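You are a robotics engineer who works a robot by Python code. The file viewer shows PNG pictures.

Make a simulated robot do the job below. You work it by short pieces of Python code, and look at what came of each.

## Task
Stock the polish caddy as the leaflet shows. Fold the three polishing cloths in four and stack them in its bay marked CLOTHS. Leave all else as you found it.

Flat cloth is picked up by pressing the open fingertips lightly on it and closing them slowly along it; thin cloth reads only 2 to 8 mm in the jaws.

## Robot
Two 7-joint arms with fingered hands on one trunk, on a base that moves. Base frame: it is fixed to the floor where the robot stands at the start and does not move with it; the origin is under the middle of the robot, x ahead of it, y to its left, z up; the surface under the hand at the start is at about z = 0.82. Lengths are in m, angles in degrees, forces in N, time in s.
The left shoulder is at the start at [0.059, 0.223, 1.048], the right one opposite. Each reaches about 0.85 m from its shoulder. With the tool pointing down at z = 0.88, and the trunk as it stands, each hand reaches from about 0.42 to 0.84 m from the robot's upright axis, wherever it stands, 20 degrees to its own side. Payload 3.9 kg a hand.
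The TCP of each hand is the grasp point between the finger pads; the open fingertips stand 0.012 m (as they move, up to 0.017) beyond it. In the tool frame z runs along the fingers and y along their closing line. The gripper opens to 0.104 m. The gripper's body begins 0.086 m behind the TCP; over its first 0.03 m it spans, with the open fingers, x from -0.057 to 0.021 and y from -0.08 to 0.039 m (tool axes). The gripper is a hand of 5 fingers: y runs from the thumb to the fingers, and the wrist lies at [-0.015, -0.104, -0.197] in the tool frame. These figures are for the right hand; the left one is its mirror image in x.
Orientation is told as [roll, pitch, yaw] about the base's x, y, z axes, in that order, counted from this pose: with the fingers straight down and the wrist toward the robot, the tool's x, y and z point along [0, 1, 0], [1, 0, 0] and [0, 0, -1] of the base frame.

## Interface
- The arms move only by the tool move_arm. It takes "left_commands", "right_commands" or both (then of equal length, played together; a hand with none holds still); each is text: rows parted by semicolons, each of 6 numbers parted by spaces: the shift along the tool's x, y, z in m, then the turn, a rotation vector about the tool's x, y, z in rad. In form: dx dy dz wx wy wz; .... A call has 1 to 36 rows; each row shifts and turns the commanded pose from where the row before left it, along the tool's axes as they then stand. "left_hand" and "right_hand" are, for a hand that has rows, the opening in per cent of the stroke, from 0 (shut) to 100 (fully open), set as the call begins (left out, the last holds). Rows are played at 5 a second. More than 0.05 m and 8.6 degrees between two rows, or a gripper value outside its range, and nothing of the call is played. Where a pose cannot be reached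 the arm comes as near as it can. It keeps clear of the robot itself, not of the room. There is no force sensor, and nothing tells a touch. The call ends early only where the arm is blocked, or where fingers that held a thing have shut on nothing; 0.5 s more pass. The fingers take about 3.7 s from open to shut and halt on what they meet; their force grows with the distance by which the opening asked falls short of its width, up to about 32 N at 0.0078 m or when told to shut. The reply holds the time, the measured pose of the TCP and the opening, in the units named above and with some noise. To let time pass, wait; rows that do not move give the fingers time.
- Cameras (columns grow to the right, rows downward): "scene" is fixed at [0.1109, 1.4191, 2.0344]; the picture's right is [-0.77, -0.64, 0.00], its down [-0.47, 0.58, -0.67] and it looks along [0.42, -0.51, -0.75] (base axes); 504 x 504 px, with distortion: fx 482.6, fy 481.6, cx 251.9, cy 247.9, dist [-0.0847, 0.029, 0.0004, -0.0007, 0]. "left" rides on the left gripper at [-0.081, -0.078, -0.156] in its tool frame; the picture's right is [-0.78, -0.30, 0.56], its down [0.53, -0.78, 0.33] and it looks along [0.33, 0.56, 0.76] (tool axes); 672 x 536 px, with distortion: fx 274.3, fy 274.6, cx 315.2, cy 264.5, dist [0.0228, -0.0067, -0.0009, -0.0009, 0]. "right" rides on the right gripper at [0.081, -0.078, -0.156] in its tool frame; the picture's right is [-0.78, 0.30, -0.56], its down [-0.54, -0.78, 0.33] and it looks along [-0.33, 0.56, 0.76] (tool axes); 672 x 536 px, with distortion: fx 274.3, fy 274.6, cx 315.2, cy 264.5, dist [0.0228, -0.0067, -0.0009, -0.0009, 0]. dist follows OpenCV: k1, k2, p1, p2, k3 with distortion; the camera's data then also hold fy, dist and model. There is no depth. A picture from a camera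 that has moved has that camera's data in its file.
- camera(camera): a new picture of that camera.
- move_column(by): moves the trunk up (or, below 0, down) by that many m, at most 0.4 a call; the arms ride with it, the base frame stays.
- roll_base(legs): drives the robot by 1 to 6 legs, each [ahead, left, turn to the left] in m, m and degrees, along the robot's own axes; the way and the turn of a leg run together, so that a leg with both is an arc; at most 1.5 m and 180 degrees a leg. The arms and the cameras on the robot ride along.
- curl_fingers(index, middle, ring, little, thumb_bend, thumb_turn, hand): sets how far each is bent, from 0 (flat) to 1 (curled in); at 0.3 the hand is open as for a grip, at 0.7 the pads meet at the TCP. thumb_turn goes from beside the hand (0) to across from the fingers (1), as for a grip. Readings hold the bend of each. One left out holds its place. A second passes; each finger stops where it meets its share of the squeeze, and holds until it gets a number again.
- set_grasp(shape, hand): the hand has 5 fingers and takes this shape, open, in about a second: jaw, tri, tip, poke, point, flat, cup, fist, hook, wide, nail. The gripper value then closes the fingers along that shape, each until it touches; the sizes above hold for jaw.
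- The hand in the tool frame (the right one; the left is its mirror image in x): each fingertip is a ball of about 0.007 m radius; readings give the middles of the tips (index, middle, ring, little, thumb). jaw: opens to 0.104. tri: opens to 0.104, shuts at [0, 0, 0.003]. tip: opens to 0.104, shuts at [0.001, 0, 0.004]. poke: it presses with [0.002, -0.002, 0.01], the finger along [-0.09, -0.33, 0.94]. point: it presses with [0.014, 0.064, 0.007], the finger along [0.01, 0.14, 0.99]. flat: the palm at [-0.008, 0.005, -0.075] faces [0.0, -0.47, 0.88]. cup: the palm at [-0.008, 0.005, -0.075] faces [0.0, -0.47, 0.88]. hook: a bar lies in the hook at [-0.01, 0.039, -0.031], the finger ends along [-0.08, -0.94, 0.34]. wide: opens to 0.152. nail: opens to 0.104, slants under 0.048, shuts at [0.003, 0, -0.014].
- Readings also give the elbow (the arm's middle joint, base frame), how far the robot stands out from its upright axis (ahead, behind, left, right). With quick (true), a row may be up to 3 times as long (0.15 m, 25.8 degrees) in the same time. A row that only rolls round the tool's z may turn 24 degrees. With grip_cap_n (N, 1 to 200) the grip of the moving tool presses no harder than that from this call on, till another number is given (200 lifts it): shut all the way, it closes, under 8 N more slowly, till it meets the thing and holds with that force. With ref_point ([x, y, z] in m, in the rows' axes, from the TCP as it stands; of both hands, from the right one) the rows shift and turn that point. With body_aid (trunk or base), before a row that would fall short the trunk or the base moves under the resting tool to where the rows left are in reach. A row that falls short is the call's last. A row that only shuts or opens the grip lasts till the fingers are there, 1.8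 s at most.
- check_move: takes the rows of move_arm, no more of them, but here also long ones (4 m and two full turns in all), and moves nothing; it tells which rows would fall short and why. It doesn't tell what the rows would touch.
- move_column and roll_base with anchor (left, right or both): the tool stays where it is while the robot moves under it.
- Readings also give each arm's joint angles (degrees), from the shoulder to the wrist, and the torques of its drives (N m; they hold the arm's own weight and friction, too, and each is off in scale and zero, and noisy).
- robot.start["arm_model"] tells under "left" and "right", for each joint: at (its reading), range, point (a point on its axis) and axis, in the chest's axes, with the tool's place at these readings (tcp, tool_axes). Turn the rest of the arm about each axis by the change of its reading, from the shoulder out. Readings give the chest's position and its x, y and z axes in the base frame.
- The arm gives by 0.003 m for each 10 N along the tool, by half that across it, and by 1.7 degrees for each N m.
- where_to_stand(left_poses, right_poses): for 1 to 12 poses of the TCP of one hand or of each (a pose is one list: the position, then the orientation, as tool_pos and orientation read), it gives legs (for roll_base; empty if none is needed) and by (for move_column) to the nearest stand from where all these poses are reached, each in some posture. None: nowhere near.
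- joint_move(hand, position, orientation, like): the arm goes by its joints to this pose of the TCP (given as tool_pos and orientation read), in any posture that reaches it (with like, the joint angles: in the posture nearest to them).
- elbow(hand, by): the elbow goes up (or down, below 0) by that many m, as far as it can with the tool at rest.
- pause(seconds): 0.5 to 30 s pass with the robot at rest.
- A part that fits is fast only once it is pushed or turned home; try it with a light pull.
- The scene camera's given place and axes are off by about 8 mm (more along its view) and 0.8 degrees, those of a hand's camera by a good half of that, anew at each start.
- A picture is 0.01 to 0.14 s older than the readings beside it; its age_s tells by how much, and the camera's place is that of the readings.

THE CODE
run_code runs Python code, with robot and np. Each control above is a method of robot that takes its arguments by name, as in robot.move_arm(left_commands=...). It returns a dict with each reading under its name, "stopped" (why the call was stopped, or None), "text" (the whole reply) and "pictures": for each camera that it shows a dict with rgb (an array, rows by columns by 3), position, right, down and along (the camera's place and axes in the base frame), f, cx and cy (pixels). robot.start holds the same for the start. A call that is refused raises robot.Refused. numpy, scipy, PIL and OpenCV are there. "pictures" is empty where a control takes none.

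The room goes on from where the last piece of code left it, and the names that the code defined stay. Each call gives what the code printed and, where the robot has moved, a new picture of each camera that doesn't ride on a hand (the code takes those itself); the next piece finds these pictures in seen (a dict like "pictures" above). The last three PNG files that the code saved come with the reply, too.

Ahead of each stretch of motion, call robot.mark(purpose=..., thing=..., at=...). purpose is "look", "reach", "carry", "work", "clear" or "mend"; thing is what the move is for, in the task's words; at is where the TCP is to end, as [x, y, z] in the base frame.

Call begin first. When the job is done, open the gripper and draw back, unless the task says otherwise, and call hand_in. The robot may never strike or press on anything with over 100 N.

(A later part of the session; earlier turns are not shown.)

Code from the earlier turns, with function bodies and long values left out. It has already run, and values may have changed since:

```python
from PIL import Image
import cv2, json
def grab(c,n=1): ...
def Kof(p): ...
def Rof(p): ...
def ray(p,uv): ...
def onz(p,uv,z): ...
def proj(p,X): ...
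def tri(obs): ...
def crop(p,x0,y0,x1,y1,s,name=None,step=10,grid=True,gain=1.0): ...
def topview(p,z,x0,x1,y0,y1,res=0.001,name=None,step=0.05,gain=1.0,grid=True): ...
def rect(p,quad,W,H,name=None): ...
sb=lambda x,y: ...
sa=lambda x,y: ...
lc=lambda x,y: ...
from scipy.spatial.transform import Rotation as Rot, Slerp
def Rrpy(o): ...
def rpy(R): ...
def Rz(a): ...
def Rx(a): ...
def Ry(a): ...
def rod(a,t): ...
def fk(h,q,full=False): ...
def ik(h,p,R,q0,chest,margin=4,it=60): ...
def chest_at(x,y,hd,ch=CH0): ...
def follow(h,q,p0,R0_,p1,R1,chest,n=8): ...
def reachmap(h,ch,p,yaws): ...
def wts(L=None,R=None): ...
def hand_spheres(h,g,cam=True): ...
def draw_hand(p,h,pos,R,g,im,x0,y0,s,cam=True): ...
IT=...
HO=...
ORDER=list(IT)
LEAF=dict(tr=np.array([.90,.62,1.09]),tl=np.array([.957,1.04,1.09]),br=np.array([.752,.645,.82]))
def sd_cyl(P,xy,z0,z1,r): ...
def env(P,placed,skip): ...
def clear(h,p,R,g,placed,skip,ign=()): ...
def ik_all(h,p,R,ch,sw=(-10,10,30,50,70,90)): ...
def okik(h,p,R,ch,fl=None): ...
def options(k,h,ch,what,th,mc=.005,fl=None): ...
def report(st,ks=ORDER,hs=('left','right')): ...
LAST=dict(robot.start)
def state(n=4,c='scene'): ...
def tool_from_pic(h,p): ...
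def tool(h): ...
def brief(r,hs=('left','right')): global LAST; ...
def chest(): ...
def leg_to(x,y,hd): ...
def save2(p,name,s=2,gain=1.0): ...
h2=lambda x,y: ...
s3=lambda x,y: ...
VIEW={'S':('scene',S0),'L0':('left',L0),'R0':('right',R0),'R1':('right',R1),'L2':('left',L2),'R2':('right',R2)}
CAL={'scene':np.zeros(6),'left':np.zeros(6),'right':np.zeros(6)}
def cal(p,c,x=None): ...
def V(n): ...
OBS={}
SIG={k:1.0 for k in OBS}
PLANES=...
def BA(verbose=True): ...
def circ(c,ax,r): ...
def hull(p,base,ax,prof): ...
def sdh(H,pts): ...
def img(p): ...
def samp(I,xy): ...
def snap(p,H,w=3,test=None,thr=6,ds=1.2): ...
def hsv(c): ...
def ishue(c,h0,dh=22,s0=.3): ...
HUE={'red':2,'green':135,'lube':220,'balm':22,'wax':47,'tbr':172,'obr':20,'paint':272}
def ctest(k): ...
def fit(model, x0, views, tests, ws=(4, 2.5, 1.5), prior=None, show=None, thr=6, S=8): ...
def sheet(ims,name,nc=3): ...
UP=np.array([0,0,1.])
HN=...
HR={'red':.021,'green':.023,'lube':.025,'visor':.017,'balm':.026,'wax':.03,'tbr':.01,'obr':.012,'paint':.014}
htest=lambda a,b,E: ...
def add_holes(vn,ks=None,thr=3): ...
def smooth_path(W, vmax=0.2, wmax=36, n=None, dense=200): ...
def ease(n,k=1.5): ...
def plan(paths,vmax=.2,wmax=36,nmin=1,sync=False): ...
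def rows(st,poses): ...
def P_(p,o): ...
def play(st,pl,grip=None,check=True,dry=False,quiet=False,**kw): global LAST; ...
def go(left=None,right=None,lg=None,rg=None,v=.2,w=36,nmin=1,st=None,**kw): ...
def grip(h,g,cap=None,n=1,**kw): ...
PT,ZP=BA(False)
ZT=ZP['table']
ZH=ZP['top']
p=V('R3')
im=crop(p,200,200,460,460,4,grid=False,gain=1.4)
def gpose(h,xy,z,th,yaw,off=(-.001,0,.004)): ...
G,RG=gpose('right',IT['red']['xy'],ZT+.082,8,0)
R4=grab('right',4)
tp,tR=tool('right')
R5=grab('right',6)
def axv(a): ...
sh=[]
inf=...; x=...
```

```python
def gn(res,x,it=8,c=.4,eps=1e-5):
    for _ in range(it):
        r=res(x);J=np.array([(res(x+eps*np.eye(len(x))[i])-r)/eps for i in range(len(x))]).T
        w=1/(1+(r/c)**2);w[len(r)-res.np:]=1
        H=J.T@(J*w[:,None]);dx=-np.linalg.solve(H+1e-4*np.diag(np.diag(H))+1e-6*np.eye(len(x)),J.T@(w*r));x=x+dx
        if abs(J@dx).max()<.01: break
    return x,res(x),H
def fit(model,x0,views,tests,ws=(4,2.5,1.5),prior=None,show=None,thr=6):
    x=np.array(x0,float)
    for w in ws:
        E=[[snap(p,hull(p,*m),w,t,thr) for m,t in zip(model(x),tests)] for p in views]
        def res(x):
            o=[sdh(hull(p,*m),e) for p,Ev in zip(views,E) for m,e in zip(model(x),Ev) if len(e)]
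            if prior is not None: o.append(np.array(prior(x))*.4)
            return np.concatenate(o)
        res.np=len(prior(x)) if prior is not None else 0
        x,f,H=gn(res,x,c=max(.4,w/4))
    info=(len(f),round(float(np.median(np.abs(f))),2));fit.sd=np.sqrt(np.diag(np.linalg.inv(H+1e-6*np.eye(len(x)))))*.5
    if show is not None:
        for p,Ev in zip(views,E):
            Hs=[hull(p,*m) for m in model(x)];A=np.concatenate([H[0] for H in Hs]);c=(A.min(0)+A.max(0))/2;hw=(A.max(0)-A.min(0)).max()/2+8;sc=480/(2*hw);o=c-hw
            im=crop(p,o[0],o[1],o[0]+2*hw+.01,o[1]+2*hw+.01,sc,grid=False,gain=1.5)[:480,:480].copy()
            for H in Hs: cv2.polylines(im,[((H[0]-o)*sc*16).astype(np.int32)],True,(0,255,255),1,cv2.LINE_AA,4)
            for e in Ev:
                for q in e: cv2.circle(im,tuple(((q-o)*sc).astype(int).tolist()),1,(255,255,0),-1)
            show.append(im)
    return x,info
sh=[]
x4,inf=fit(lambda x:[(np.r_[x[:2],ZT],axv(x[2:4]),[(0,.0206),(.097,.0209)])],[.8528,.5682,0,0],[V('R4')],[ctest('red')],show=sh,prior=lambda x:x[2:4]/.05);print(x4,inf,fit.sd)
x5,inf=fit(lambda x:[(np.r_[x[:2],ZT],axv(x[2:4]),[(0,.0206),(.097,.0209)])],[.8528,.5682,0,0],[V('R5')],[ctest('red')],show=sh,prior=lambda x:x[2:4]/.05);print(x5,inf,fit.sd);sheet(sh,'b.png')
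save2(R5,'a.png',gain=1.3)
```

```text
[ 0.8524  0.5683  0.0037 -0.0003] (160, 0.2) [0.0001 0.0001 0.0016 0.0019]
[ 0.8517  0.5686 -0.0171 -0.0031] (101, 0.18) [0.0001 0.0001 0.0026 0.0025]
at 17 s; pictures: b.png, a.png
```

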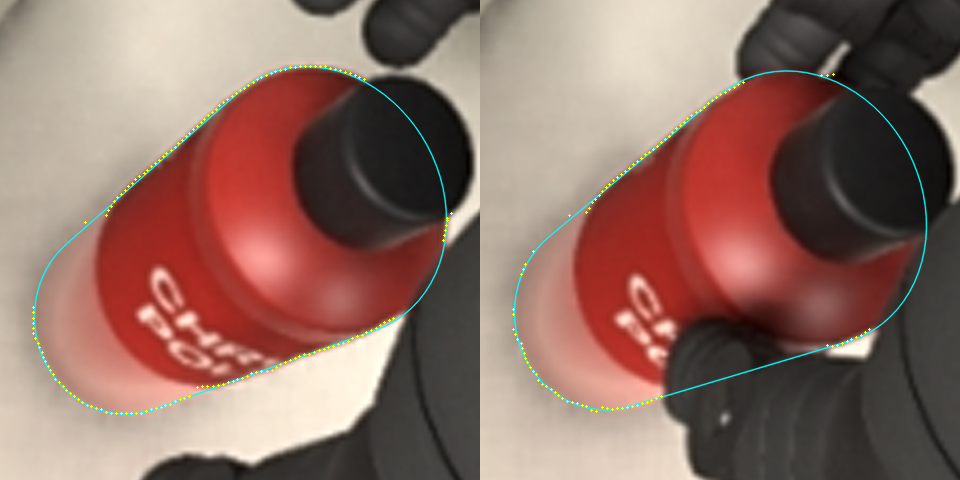

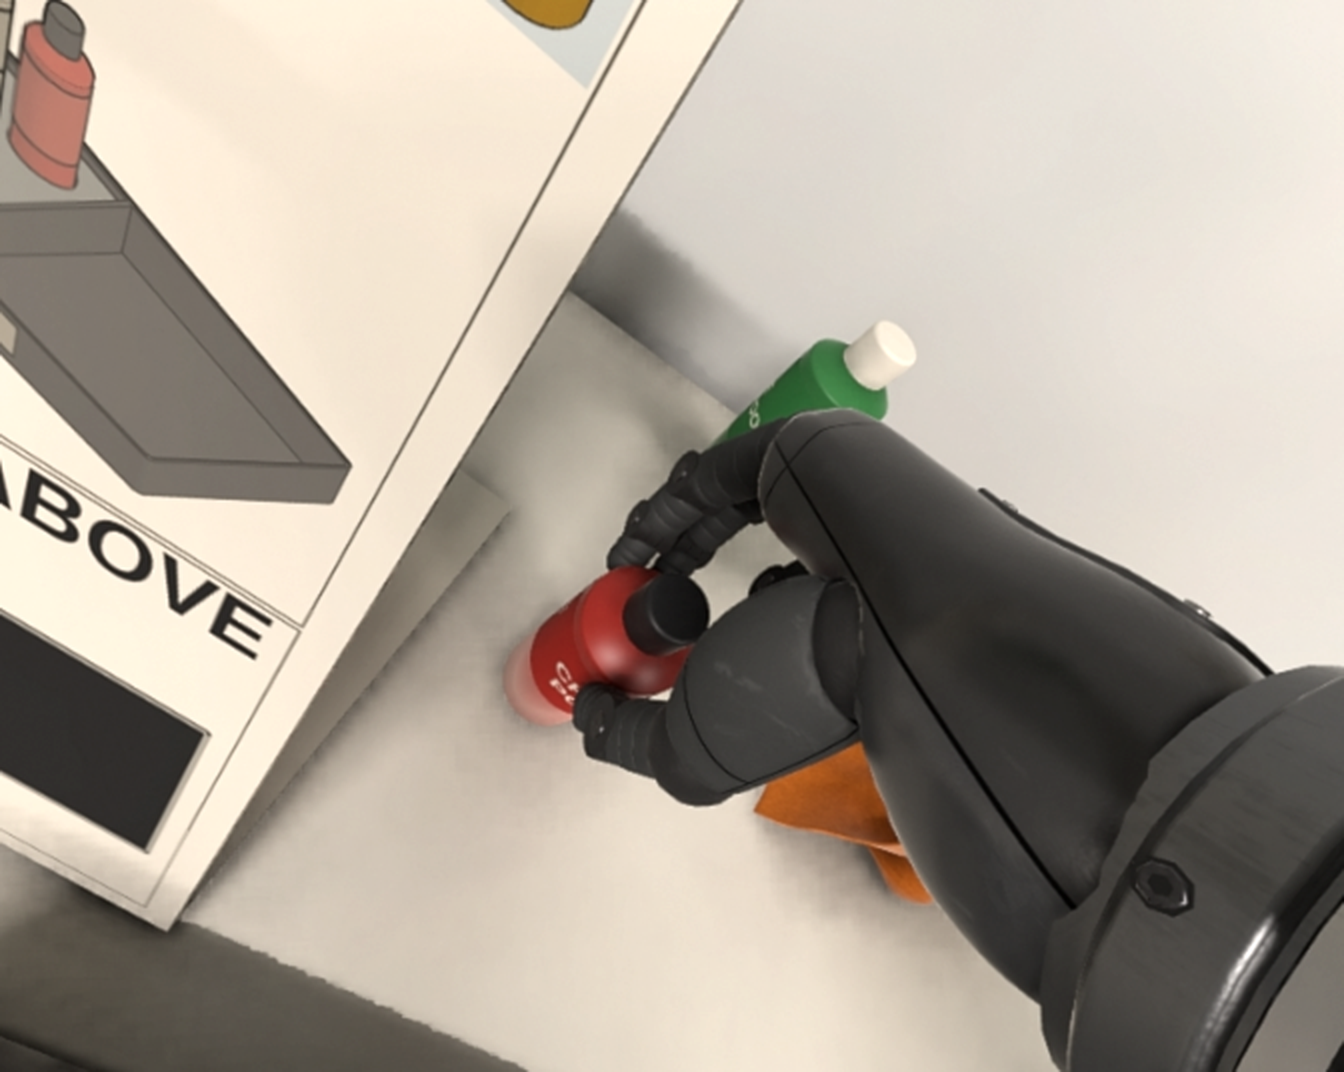

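```python
def inhand(h,base,ax,pic=None):
    tp,tR=tool(h) if pic is None else tool_from_pic(h,pic); return tR.T@(base-tp),tR.T@ax
def place_pose(ih,base,Rnom,upright=True):
    R=Rnom
    if upright:
        a=Rnom@ih[1];c=np.cross(a,UP);R=Rot.from_rotvec(c/np.linalg.norm(c)*np.arcsin(np.linalg.norm(c))).as_matrix()@Rnom
    return np.array(base)-R@ih[0],R
IH=inhand('right',np.r_[x5[:2],ZT],axv(x5[2:4]))
T,RT=place_pose(IH,np.r_[HO['red'],ZH+.007],Rrpy([8,0,5]))
tp,tR=tool('right')
robot.mark(purpose='carry',thing='chrome polish bottle',at=(T-[0,0,.036]).tolist())
r=go(right=[(tp+[-.005,-.003,.03],tR),(tp+[-.07,-.025,.068],tR),(T+[.015,.003,.028],RT),(T,RT)],v=.16)
R6=grab('right',6);S6=grab('scene',8);VIEW['R6']=('right',R6)
save2(R6,'a.png',gain=1.3)
```

```text
t 19.2 stopped: None base [0.107, 0.6219, 10.2] chest [0.1205, 0.6233, 1.0561]
  right [0.6502 0.5047 0.9552] [8.1 1.  5.1] gap 0.0354 q [96.1, 55.6, -66.0, 115.5, 68.0, -87.1, 64.3] el [0.442, 0.19, 1.046]
  NOTE ["right joints allow a turn about the tool's z of: [140.0, -200.0]"]
at 19 s; pictures: scene, a.png
```

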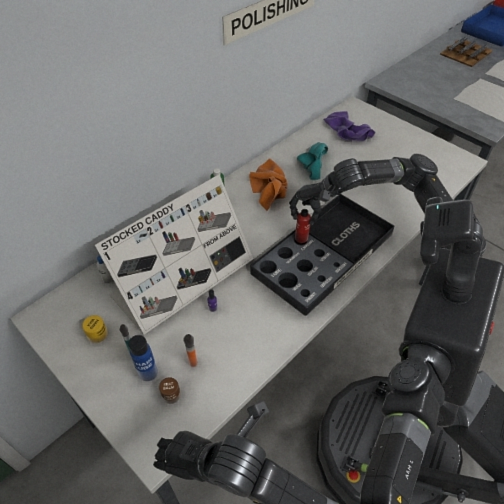

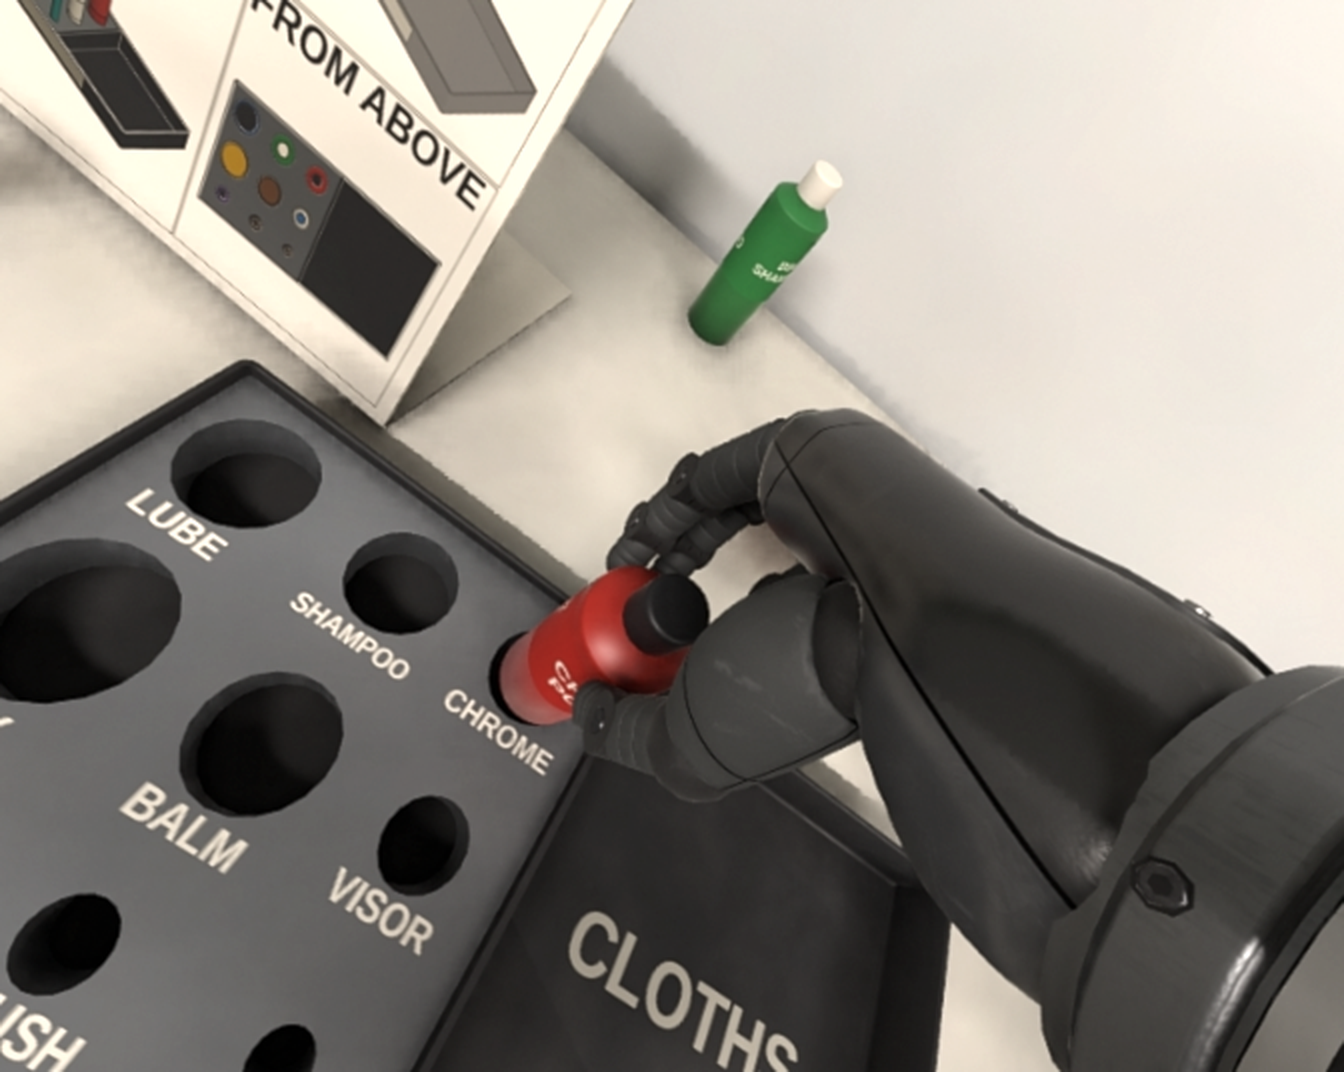

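```python
from scipy.sparse import lil_matrix
DEV={}
def V(n): return cal(VIEW[n][1],VIEW[n][0],CAL[VIEW[n][0]]+DEV.get(n,0))
def BA(verbose=False):
    names=[k for k in OBS if len(OBS[k])>1];X0=np.array([tri([(V(v),uv) for v,uv in OBS[k].items()])[0] for k in names]);vs=[v for v in VIEW if any(v in OBS[k] for k in names)]
    idx={v:[i for i,k in enumerate(names) if v in OBS[k]] for v in vs};uvs={v:np.array([OBS[names[i]][v] for i in idx[v]]) for v in vs};sg={v:np.array([SIG.get(names[i],.4) for i in idx[v]]) for v in vs}
    pl=list(PLANES);n1=18+len(pl);n0=n1+6*len(vs)
    x0=np.r_[CAL['scene'],CAL['left'],CAL['right'],[np.mean([X0[names.index(k),2] for k in PLANES[q]]) for q in pl],np.concatenate([DEV.get(v,np.zeros(6)) for v in vs]),X0.ravel()]
    sdv=np.concatenate([np.r_[[.0007]*3,[np.radians(.08)]*3]*(.01 if VIEW[v][0]=='scene' else 1) for v in vs])
    def res(x,det=False):
        c={'scene':x[:6],'left':x[6:12],'right':x[12:18]};X=x[n0:].reshape(-1,3);o=[];D={}
        for j,v in enumerate(vs):
            e=proj(cal(VIEW[v][1],VIEW[v][0],c[VIEW[v][0]]+x[n1+6*j:n1+6*j+6]),X[idx[v]])-uvs[v];D[v]=e;o.append((e/sg[v][:,None]).ravel())
        o.append(x[:6]/np.r_[.008,.008,.015,[np.radians(.8)]*3]);o.append(x[6:18]/np.tile(np.r_[[.005]*3,[np.radians(.5)]*3],2));o.append(x[n1:n0]/sdv)
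        for j,q in enumerate(pl): o.append((X[[names.index(k) for k in PLANES[q]],2]-x[18+j])/.0005)
        o.append([(x[18]-ZPRIOR[0])/ZPRIOR[1]])
        return D if det else np.concatenate(o)
    res.np=0
    x,f,H=gn(res,x0,it=5,c=3,eps=1e-6)
    CAL['scene'],CAL['left'],CAL['right']=x[:6],x[6:12],x[12:18]
    for j,v in enumerate(vs): DEV[v]=x[n1+6*j:n1+6*j+6]
    sd=np.sqrt(np.diag(np.linalg.inv(H)))
    for i,c in enumerate(CAL): print(c,(CAL[c][:3]*1000).round(1),np.degrees(CAL[c][3:]).round(2),'+-',(sd[6*i:6*i+3]*1000).round(1),np.degrees(sd[6*i+3:6*i+6]).round(2))
    print(dict(zip(pl,x[18:n1].round(4).tolist())),sd[18:n1]);D=res(x,True)
    print({v:round(float(np.sqrt((e**2).mean())),2) for v,e in D.items()})
    X=dict(zip(names,x[n0:].reshape(-1,3)))
    for i,k in enumerate(names):
        e={v:tuple(D[v][idx[v].index(i)].round(1).tolist()) for v in OBS[k]}
        if verbose or max(abs(np.array(list(e.values()))).ravel())>1.2: print(k,X[k],e)
    global PT,ZT,ZH
    PT=X;ZT=x[18];ZH=x[19]
    for k in ORDER: HO[k]=PT[HN[k]][:2]
ZPRIOR=(.82,.01)
add_holes('R6',['green','lube','visor','balm','wax','obr'])
OBS['greentop'].update(R3=h2(701,323),R4=h2(894,346),R6=h2(826,175))
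OBS['leafBR'].update(R3=h2(341,975),R4=h2(167,931),R6=h2(385,427));OBS['leafTR']['R3']=h2(140,127)
OBS['standc']={'R4':h2(511,513),'R6':h2(571,293),'L0':lc(130,585)}
OBS['abv1']={'R2':h2(391,762),'R3':h2(297,910),'R4':h2(148,850),'R6':h2(388,359),'L0':(80+1272/6,50+864/6),'S':sb(401,817)}
OBS['abv2']={'R2':h2(379,689),'R3':h2(272,812),'R4':h2(209,734),'R6':h2(440,264),'L0':(80+1172/6,50+722/6),'S':sb(354,688)}
BA()
print({k:v for k,v in HO.items()})
```

```text
R6 green [-0.2  2. ] -0.1 (144, 0.1) 1.01 True
R6 lube [-0.2  1.4] -0.1 (173, 0.1) 1.01 True
R6 visor [0.  2.6] 0.1 (127, 0.1) 1.01 True
R6 balm [0.1 2.3] 0.1 (204, 0.1) 1.01 True
R6 wax [0.2 1.7] -0.0 (184, 0.1) 0.7 True
R6 obr [0.4 2.5] 0.2 (141, 0.1) 1.01 True
scene [ 1.7  9.8 10.4] [ 0.75 -0.29 -0.25] +- [5.6 5.1 4.3] [0.19 0.22 0.18]
left [1.5 3.4 2.1] [ 0.02 -0.14 -0.18] +- [2.4 2.6 2.9] [0.2  0.22 0.17]
right [1.2 3.  3.6] [0.1  0.3  0.07] +- [1.8 2.2 2.9] [0.16 0.2  0.21]
{'table': 0.8244, 'top': 0.8587} [0.0033 0.0022]
{'S': 0.32, 'L0': 0.22, 'R0': 0.29, 'R1': 0.21, 'L2': 0.29, 'R2': 0.26, 'R3': 0.27, 'R4': 0.31, 'R6': 0.37}
purtip2 [ 0.9869 -0.1516  0.8363] {'R0': (-0.3, 0.3), 'R1': (-0.0, 0.1), 'S': (-0.4, -1.3)}
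{'red': array([0.6471, 0.5067]), 'green': array([0.6538, 0.5813]), 'lube': array([0.6607, 0.6609]), 'visor': array([0.5695, 0.5133]), 'balm': array([0.5758, 0.5851]), 'wax': array([0.5828, 0.6636]), 'tbr': array([0.5007, 0.5193]), 'obr': array([0.5073, 0.594 ]), 'paint': array([0.5142, 0.6697])}
at 19 s; pictures: none, as the robot has not moved
```

```python
sh=[]
x4,inf=fit(lambda x:[(np.r_[x[:2],ZT],UP,[(0,x[2]),(x[3],x[4])])],[.8528,.5682,.0206,.097,.0209],[V('R4'),V('R3'),V('R2'),V('L0')],[ctest('red')]);print(x4,inf,fit.sd)
IT['red']['prof']=[(0,x4[2]),(x4[3],x4[4])]
x5,inf=fit(lambda x:[(np.r_[x[:2],ZT],axv(x[2:4]),IT['red']['prof'])],[.8528,.5682,0,0],[cal(R5,'right',CAL['right']+DEV['R4'])],[ctest('red')],prior=lambda x:x[2:4]/.05);print(x5,inf,fit.sd)
IH=inhand('right',np.r_[x5[:2],ZT],axv(x5[2:4]),R5)
def ctest2(k,s0=.22):
    return lambda a,b,E: ishue(a,HUE[k],s0=s0)&(~ishue(b,HUE[k],s0=.2)|(b.max(1)<45))
def held_fit(h,k,IH,views,sh,zs=.0007,test=None,ws=(4,2.5,1.5)):
    tp,tR=tool(h);b=tp+tR@IH[0];a=tR@IH[1];x0=np.r_[b,a[:2]/a[2]]
    x,inf=fit(lambda x:[(x[:3],axv(x[3:5]),IT[k]['prof'])],x0,views,[test or ctest2(k)],ws=ws,show=sh,prior=lambda x:(x-x0)/[.004,.004,zs,.04,.04])
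    print('foot-hole mm',((x[:3]-np.r_[HO[k],ZH])*1000).round(1),'tilt deg',np.degrees(x[3:]).round(1),'moved',((x-x0)[:3]*1000).round(1),inf,(fit.sd*1000).round(1));return x
S6c=cal(S6,'scene')
xa=held_fit('right','red',IH,[V('R6')],sh);xb=held_fit('right','red',IH,[S6c],sh);xc=held_fit('right','red',IH,[V('R6'),S6c],sh,zs=.003)
sheet(sh,'b.png',2)
```

```text
[0.8528 0.5647 0.0209 0.0963 0.0211] (495, 0.22) [0.0001 0.     0.0001 0.0002 0.    ]
[ 0.8522  0.5653 -0.0179 -0.0082] (98, 0.15) [0.0001 0.0001 0.0032 0.0027]
foot-hole mm [ 0.2 -2.9  6.5] tilt deg [ 0.2 -1. ] moved [-0.   1.2 -1.2] (154, 0.13) [0.1 0.1 0.4 2.5 1.9]
foot-hole mm [-0.8 -1.5  7.7] tilt deg [ 0.5 -1.9] moved [-1.1  2.6 -0. ] (53, 0.25) [ 1.5  2.5  0.9 21.  32.3]
foot-hole mm [ 0.3 -2.9  6. ] tilt deg [ 0.3 -1. ] moved [ 0.1  1.2 -1.7] (206, 0.2) [0.1 0.1 0.4 2.5 1.9]
at 19 s; pictures: b.png
```

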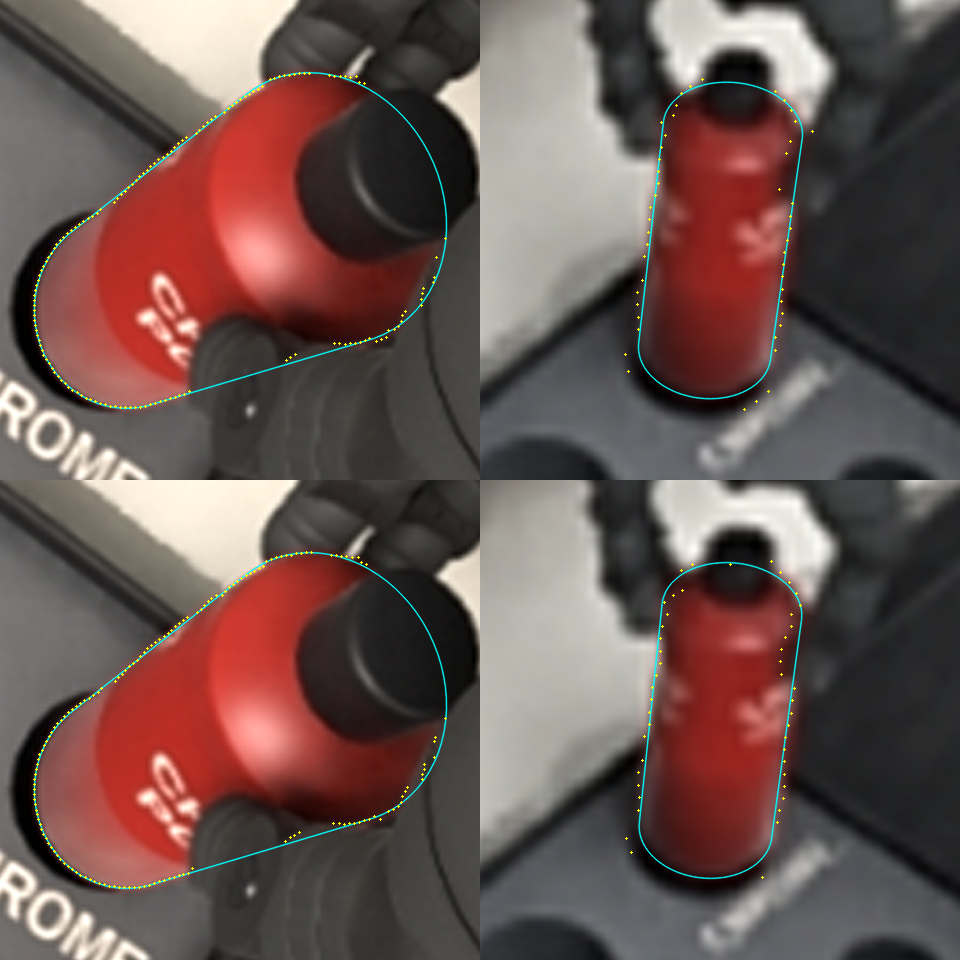

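```python
def correct(h,x,target):
    tp,tR=tool(h);ih=(tR.T@(x[:3]-tp),tR.T@axv(x[3:5]));T,RT=place_pose(ih,target,tR);return T,RT,ih
def regview(h,name,ks,n=6):
    # picture registered on the holes that are in view
    p=grab(h,n);VIEW[name]=(h,p);x0=CAL[h].copy()
    def hulls(q): return [hull(q,np.r_[HO[k],ZH],UP,[(0,HR[k])]) for k in ks]
    x=x0.copy()
    for w in (5,2.5,1.5):
        q=cal(p,h,x);E=[snap(q,H,w,htest,3,2.) for H in hulls(q)]
        def res(x): return np.concatenate([sdh(H,e) for H,e in zip(hulls(cal(p,h,x)),E) if len(e)]+[(x-x0)/np.r_[[.001]*3,[np.radians(.12)]*3]*1.0])
        res.np=6;x,f,H=gn(res,x,c=max(.4,w/4))
    DEV[name]=x-x0;print('reg',[len(e) for e in E],round(float(np.median(abs(f))),2),(DEV[name][:3]*1000).round(1),np.degrees(DEV[name][3:]).round(2));return V(name)
T,RT,IH=correct('right',xa,np.r_[HO['red'],ZH+.002])
r=go(right=[(T,RT)],v=.03,nmin=2)
p=regview('right','R7',['green','lube','visor','balm','wax','obr']);sh=[]
xa=held_fit('right','red',IH,[p],sh);sh.append(crop(p,220,290,300,370,6,grid=False,gain=2));sheet(sh,'b.png')
```

```text
t 20.1 stopped: None base [0.107, 0.6219, 10.2] chest [0.1205, 0.6235, 1.0561]
  right [0.65   0.5095 0.9504] [6.9 1.  5.1] gap 0.0354 q [96.1, 54.5, -66.8, 115.6, 66.8, -87.9, 64.9] el [0.446, 0.195, 1.045]
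  NOTE ["right joints allow a turn about the tool's z of: [140.0, -200.0]"]
reg [87, 106, 76, 124, 110, 86] 0.2 [0.  0.3 0.2] [-0.04 -0.02  0.  ]
foot-hole mm [-0.4  1.5  1. ] tilt deg [ 0.9 -0.9] moved [-0.7  1.4 -0.8] (165, 0.31) [0.1 0.1 0.4 2.6 1.9]
at 20 s; pictures: scene, b.png
```

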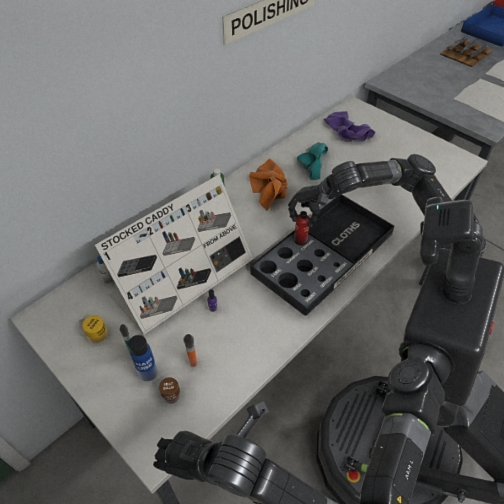

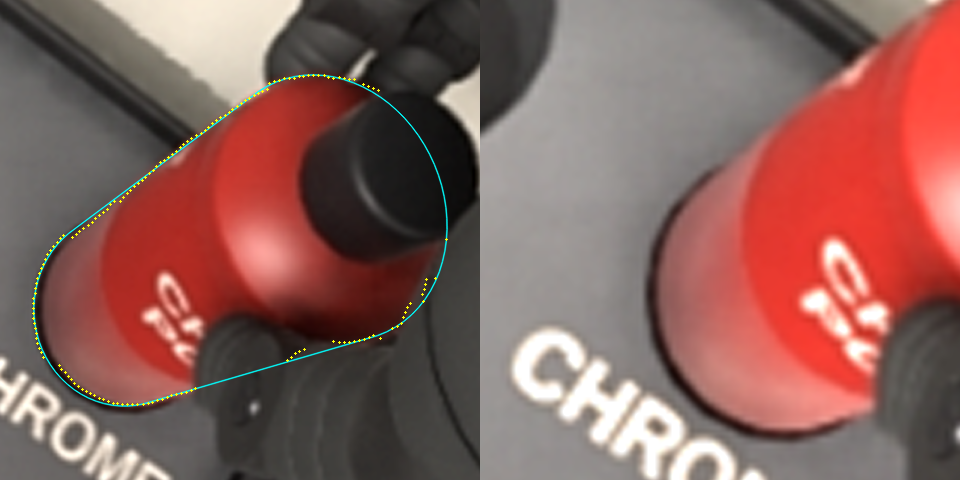

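```python
tp,tR=tool('right');tq0=np.array(LAST['right_joint torques'])
r=go(right=[(tp+[0,0,-.031],tR)],v=.04);print(np.array(r['right_joint torques'])-tq0)
p=grab('right',4);s=grab('scene',4)
sheet([crop(p,220,250,380,410,4,grid=False,gain=1.6),crop(s,270,190,350,270,8,grid=False,gain=1.6)],'b.png')
```

```text
t 21.6 stopped: None base [0.107, 0.6219, 10.2] chest [0.1204, 0.6234, 1.0561]
  right [0.6503 0.5091 0.9196] [6.9 1.  5.1] gap 0.0354 q [92.3, 55.4, -68.1, 117.1, 63.3, -84.9, 65.9] el [0.442, 0.19, 1.032]
  NOTE ["right joints allow a turn about the tool's z of: [140.0, -210.0]"]
[-0.4   0.46 -0.14  0.28 -0.15  0.15  0.02]
at 22 s; pictures: scene, b.png
```

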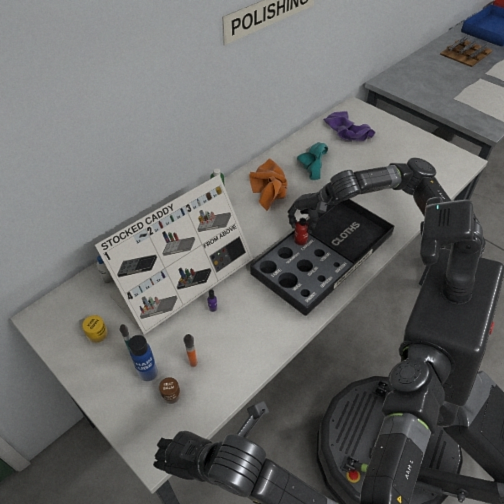

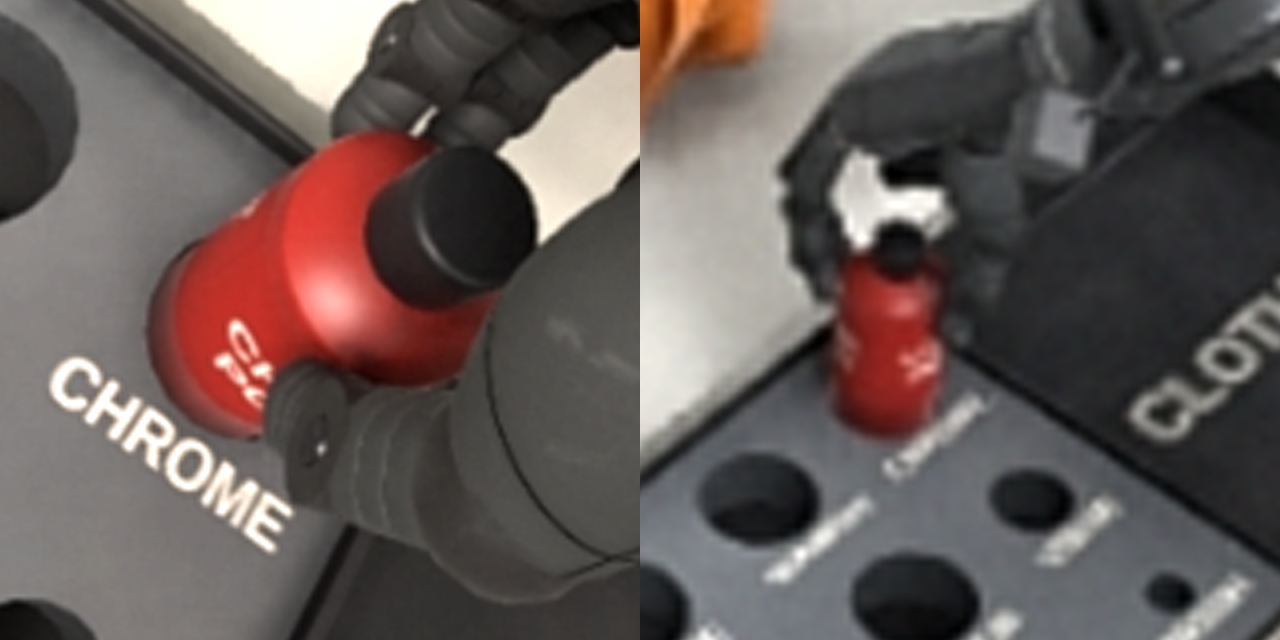

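```python
p=V('R6');ims=[]
for k in ('lube','green','balm','visor'):
    c=proj(p,np.r_[HO[k],ZH]);o=c-50;im=crop(p,o[0],o[1],o[0]+100.01,o[1]+100.01,5,grid=False,gain=3)
    for d,col in((.025,(255,0,0)),(.03,(0,255,0)),(.035,(0,128,255))):
        uv=proj(p,circ(np.r_[HO[k],ZH-d],UP,HR[k]));cv2.polylines(im,[((uv-o)*5*16).astype(np.int32)],True,col,1,cv2.LINE_AA,4)
    ims.append(im)
sheet(ims,'a.png',2)
x,inf=fit(lambda x:[(np.r_[x[:2],ZT],UP,[(0,x[2]),(x[3],x[2])])],[*PT['greentop'][:2],.023,.117],[V(v) for v in('L0','R2','R3','R4','R6')],[ctest('green')]);print(x,inf,PT['greentop'])
IT['green'].update(xy=x[:2],prof=[(0,x[2]),(x[3],x[2])],r=x[2])
WALL=None
print(onz(V('R2'),h2(500,433),ZT),onz(V('R2'),h2(1200,457),ZT),PT['tabBL'],PT['tabBR'],PT['tabFL'])
```

```text
[1.0015 0.5119 0.0234 0.1171] (425, 0.2) [1.001  0.5115 0.9665]
[1.0906 0.6643 0.8244] [1.0366 0.0194 0.8244] [1.1441 1.2761 0.8244] [ 0.9938 -0.4089  0.8244] [0.4739 1.3364 0.8244]
at 22 s; pictures: a.png
```

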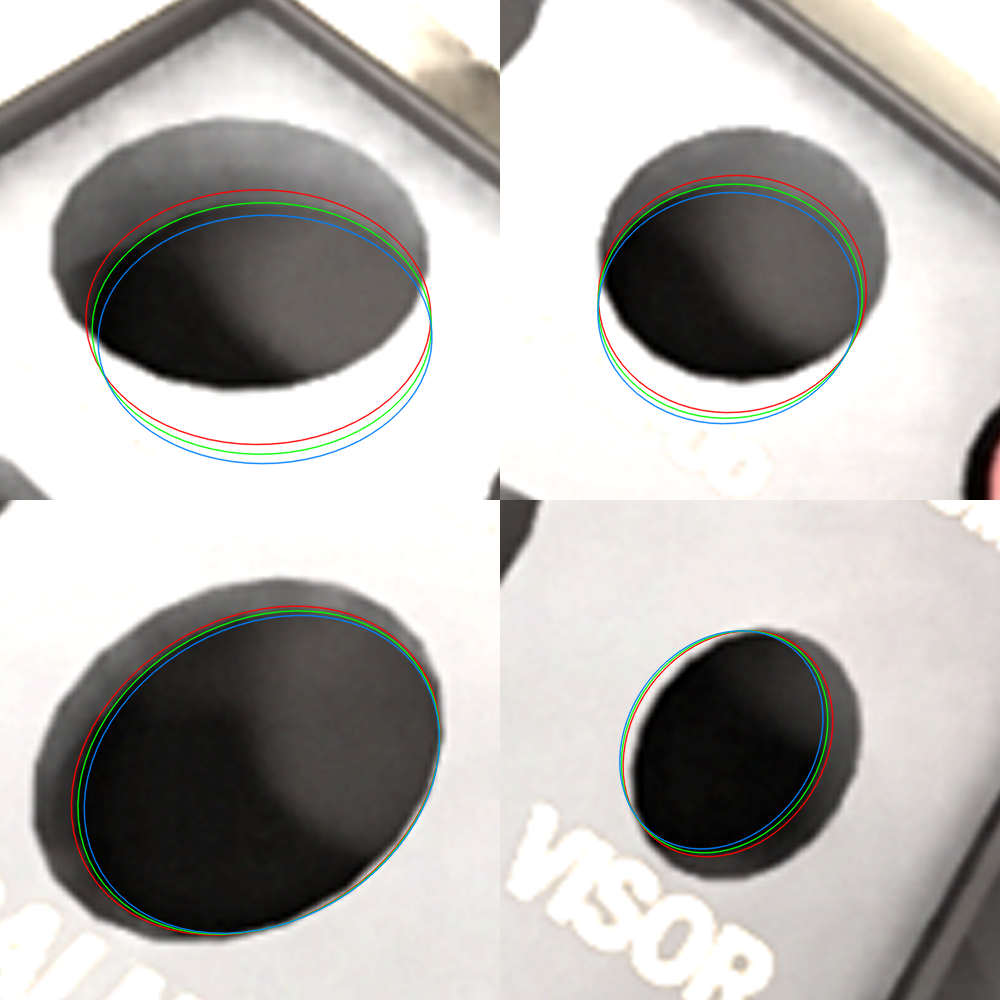

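```python
TA=-5.05; ex=Rz(TA)[:,0]; ey=Rz(TA)[:,1]
LEAF.update(tr=PT['leafTR'],tl=PT['leafTL'],br=PT['leafBR'])
CADC=(PT['cadFLbot']+PT['cadBRtop'])/2;CADC[2]=ZT+.02;print(CADC,(PT['cadBRtop']-PT['cadFLbot'])@ex,(PT['cadBRtop']-PT['cadFLbot'])@ey,PT['cadBRtop'],PT['cadBLtop'])
def env(P,placed,skip):
    D={};e0=PT['tabFL']@ex
    D['table']=np.where((P@ex>e0),P[:,2]-ZT,np.hypot(np.maximum(P[:,2]-ZT,0),e0-P@ex))
    D['wall']=PT['tabBL']@ex+.005-P@ex
    u=LEAF['tl']-LEAF['tr'];v=LEAF['br']-LEAF['tr'];lu=np.linalg.norm(u);u=u/lu;v=v-(v@u)*u;lv=np.linalg.norm(v);v=v/lv
    Q=P-LEAF['tr'];C=np.outer(np.clip(Q@u,0,lu),u)+np.outer(np.clip(Q@v,0,lv),v);D['leaf']=np.linalg.norm(Q-C,axis=1)-.004
    c=CADC;Q=np.abs(np.c_[(P-c)@ex,(P-c)@ey,P[:,2]-c[2]])-[.113,.228,.02];D['caddy']=np.linalg.norm(np.maximum(Q,0),axis=1)+np.minimum(Q.max(1),0)
    for k,o in IT.items():
        if k==skip: continue
        xy=HO[k] if k in placed else o['xy'];z0=ZT+(.004 if k in placed else 0)
        D[k]=np.minimum(sd_cyl(P,xy,z0,z0+o['cap'][0],o['r']),sd_cyl(P,xy,z0,z0+o['h'],o['cap'][1]))
    return D
sh=[];Sc=V('S')
x,inf=fit(lambda x:[(np.r_[x[:2],ZT],UP,[(0,x[2]),(x[3],x[2])])],[*PT['lubetop'][:2],.0257,.122],[V('L2'),Sc],[ctest('lube')],show=sh);print(x,inf,PT['lubetop'])
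IT['lube'].update(xy=x[:2],prof=[(0,x[2]),(x[3],x[2])],r=x[2],h=PT['lubetop'][2]-ZT,cap=(.128,.02),gz=.108)
x,inf=fit(lambda x:[(np.r_[x[:2],ZT],UP,[(0,x[2]),(x[3],x[2])])],[*PT['balmtop'][:2],.0245,.051],[V('L2'),Sc],[ctest('balm')]);print(x,inf)
IT['balm'].update(xy=x[:2],prof=[(0,x[2]),(x[3],x[2])],r=x[2],h=x[3],cap=(x[3],x[2]),gz=.046)
w0=onz(Sc,sa(218,830),ZT);print(w0,onz(Sc,sa(182,749),ZT+.05),onz(Sc,sa(182,749),ZT+.06))
x,inf=fit(lambda x:[(np.r_[x[:2],ZT],UP,[(0,x[2]),(x[3],x[2])])],[*w0[:2],.029,.055],[V('L2'),Sc],[ctest('wax')],show=sh);print(x,inf)
IT['wax'].update(xy=x[:2],prof=[(0,x[2]),(x[3],x[2])],r=x[2],h=x[3],cap=(x[3],x[2]),gz=.048)
X,e=tri([(Sc,sa(422,765)),(V('L2'),h2(792,64))]);print('tbr top',X,e);IT['tbr'].update(xy=X[:2],h=X[2]-ZT+.004,r=.0085,cap=(.1,.011))
IT['obr'].update(xy=PT['obrtop'][:2],h=PT['obrtop'][2]-ZT+.004,r=.011,cap=(.1,.014))
IT['paint'].update(xy=onz(Sc,sa(1138,620),ZT)[:2],r=.013);IT['visor'].update(xy=onz(Sc,sa(300,380),ZT)[:2]);print(IT['paint'],IT['visor'],onz(Sc,sa(238,215),ZT+.11))
sheet(sh,'a.png',2)
def feas(h,k,st,what,th,yaws,placed,g=None):
    o=IT[k];ch=chest_at(*st);out=[]
    for y in yaws:
        p,R=gpose(h,o['xy'] if what=='pick' else HO[k],ZT+o['gz']+(0 if what=='pick' else .004),th,y)
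        c=clear(h,p,R,2*o['r']+(.022 if what=='pick' else .012),placed,k,('table',))[0];m=min(okik(h,p,R,ch,0),okik(h,p+[0,0,.05],R,ch,0))
        out.append('%d:%d/%d'%(y,c*1000,m))
    return ' '.join(out)
for st in [(0.2,0.68,10),(0.19,0.7,20),(0.22,0.75,10)]:
    print(st)
    print(' g pick',feas('right','green',st,'pick',15,range(-40,21,10),['red']));print(' g place',feas('right','green',st,'place',15,range(-20,61,20),['red']))
    print(' l pick',feas('left','lube',st,'pick',10,range(-40,61,20),['red','green']));print(' l place',feas('left','lube',st,'place',10,range(-60,21,20),['red','green']))
```

```text
[0.5703 0.4766 0.8444] 0.22680894980131838 -0.4569121963851794 [0.6632 0.239  0.8631] [0.7033 0.6944 0.8646]
[0.7018 1.1335 0.0259 0.1218] (139, 0.16) [0.7021 1.1318 0.9823]
[0.6091 1.1384 0.0246 0.0502] (120, 0.14)
[0.9033 1.1433 0.8244] [0.9057 1.1419 0.8744] [0.8987 1.1443 0.8844]
[0.9039 1.1442 0.0291 0.0539] (127, 0.3)
tbr top [0.7812 1.1168 0.9599] [array([-0.1,  0.1]), array([ 0.1, -0.2])]
{'xy': array([0.7086, 0.8661]), 'h': 0.085, 'r': 0.013, 'cap': (0.055, 0.007), 'gz': 0.07} {'xy': array([1.0394, 0.9912]), 'h': 0.115, 'r': 0.016, 'cap': (0.09, 0.009), 'gz': 0.08} [1.0321 0.995  0.9344]
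(0.2, 0.68, 10)
 g pick -40:21/30 -30:16/30 -20:12/30 -10:10/30 0:6/30 10:-1/18 20:-7/-99
 g place -20:7/5 0:25/6 20:38/11 40:26/19 60:16/28
 l pick -40:-3/30 -20:4/30 0:6/30 20:20/30 40:38/30 60:51/25
 l place -60:13/30 -40:27/30 -20:41/30 0:53/20 20:40/5
(0.19, 0.7, 20)
 g pick -40:21/30 -30:16/30 -20:12/30 -10:10/30 0:6/30 10:-1/30 20:-7/23
 g place -20:7/-99 0:25/1 20:38/6 40:26/14 60:16/23
 l pick -40:-3/30 -20:4/30 0:6/30 20:20/30 40:38/30 60:51/23
 l place -60:13/21 -40:27/23 -20:41/21 0:53/17 20:40/10
(0.22, 0.75, 10)
 g pick -40:21/30 -30:16/30 -20:12/30 -10:10/30 0:6/30 10:-1/30 20:-7/-99
 g place -20:7/-99 0:25/2 20:38/8 40:26/16 60:16/25
 l pick -40:-3/30 -20:4/30 0:6/30 20:20/30 40:38/30 60:51/16
 l place -60:13/28 -40:27/28 -20:41/25 0:53/16 20:40/2
at 22 s; pictures: a.png
```

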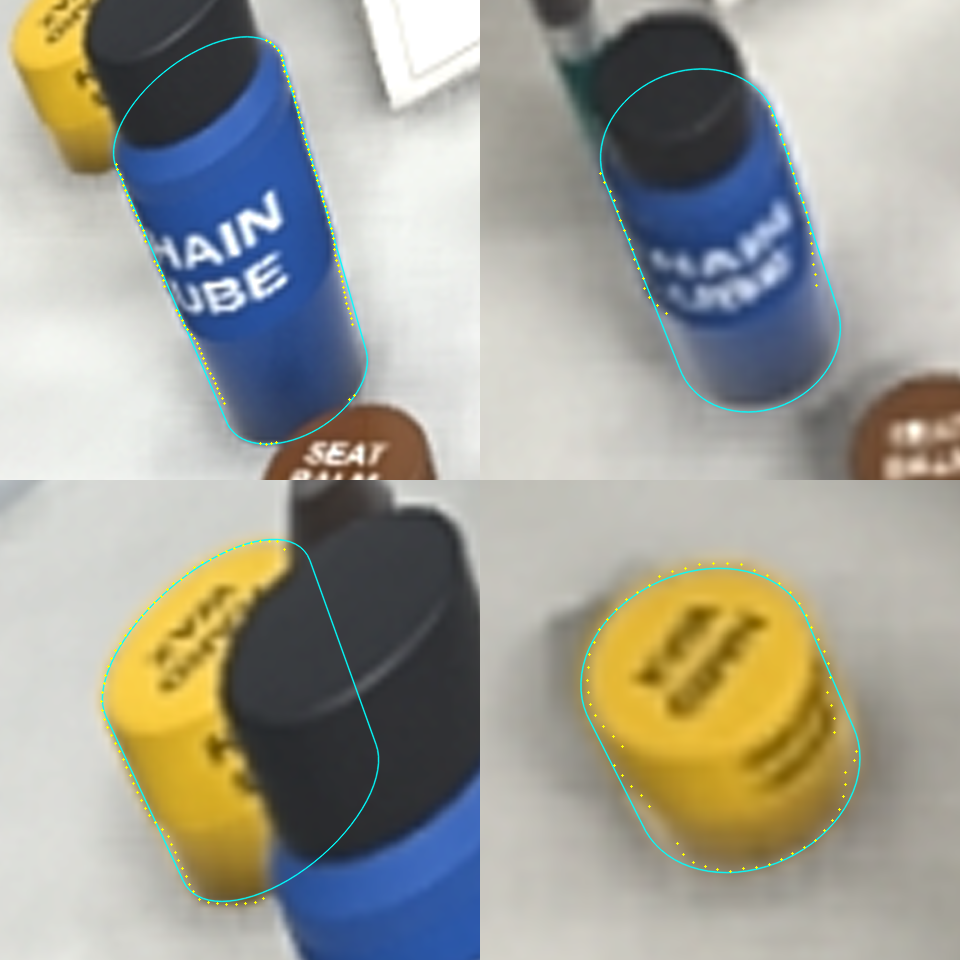

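```python
def pct(g): return float(np.clip(100*g/0.104,0,100))
tp,tR=tool('right')
robot.mark(purpose='clear',thing='chrome polish bottle',at=(tp+[0,0,.06]).tolist())
r=grip('right',pct(.066))
G,RG=gpose('right',IT['green']['xy'],ZT+.103,15,-30)
robot.mark(purpose='reach',thing='shampoo bottle',at=G.tolist())
r=go(right=[(tp+[0,-.003,.055],tR),([.70,.47,1.01],[12,0,-8]),([.78,.43,1.02],[15,0,-22])])
r=robot.roll_base(legs=[leg_to(.195,.68,9)]);brief(r)
R8=grab('right',6);L8=grab('left',6);VIEW['R8']=('right',R8);VIEW['L8']=('left',L8)
save2(R8,'a.png');save2(L8,'b.png')
```

```text
t 23.3 stopped: None base [0.107, 0.6219, 10.2] chest [0.1202, 0.6235, 1.0561]
  right [0.65   0.5096 0.9198] [7.  1.  5.1] gap 0.0654 q [92.3, 55.4, -68.1, 117.1, 63.3, -84.9, 66.0] el [0.442, 0.191, 1.032]
  NOTE ["right joints allow a turn about the tool's z of: [140.0, -210.0]"]
  tips [[0.0095, 0.0398, 0.0043], [-0.0093, 0.0403, 0.0037], [-0.0251, -0.0069, -0.0557], [-0.0365, -0.0078, -0.0632], [0.0015, -0.0409, 0.0031]] bend [0.45, 0.45, 0.95, 0.97, 0.45, 0.99]
t 25.3 stopped: None base [0.107, 0.6219, 10.2] chest [0.1209, 0.6235, 1.0559]
  right [0.7808 0.4296 1.0203] [ 15.3   0.1 -21.6] gap 0.0654 q [102.9, 49.4, -65.7, 86.6, 61.2, -89.2, 68.0] el [0.463, 0.217, 1.071]
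  NOTE ["right joints allow a turn about the tool's z of: [90.0, -120.0]"]
t 27.2 stopped: None base [0.1939, 0.6789, 8.8] chest [0.2091, 0.6802, 1.056]
  left [0.4746 1.3171 1.0727] [-0.   0.1  9.2] gap 0.1037 q [64.1, 96.0, -16.0, 85.7, 95.5, -92.0, -6.0] el [0.149, 1.226, 1.082]
  right [0.8642 0.4725 1.0206] [ 15.3  -0.1 -22.8] gap 0.0654 q [102.9, 49.6, -65.7, 87.0, 61.2, -89.1, 68.1] el [0.543, 0.266, 1.071]
at 27 s; pictures: scene, a.png, b.png
```

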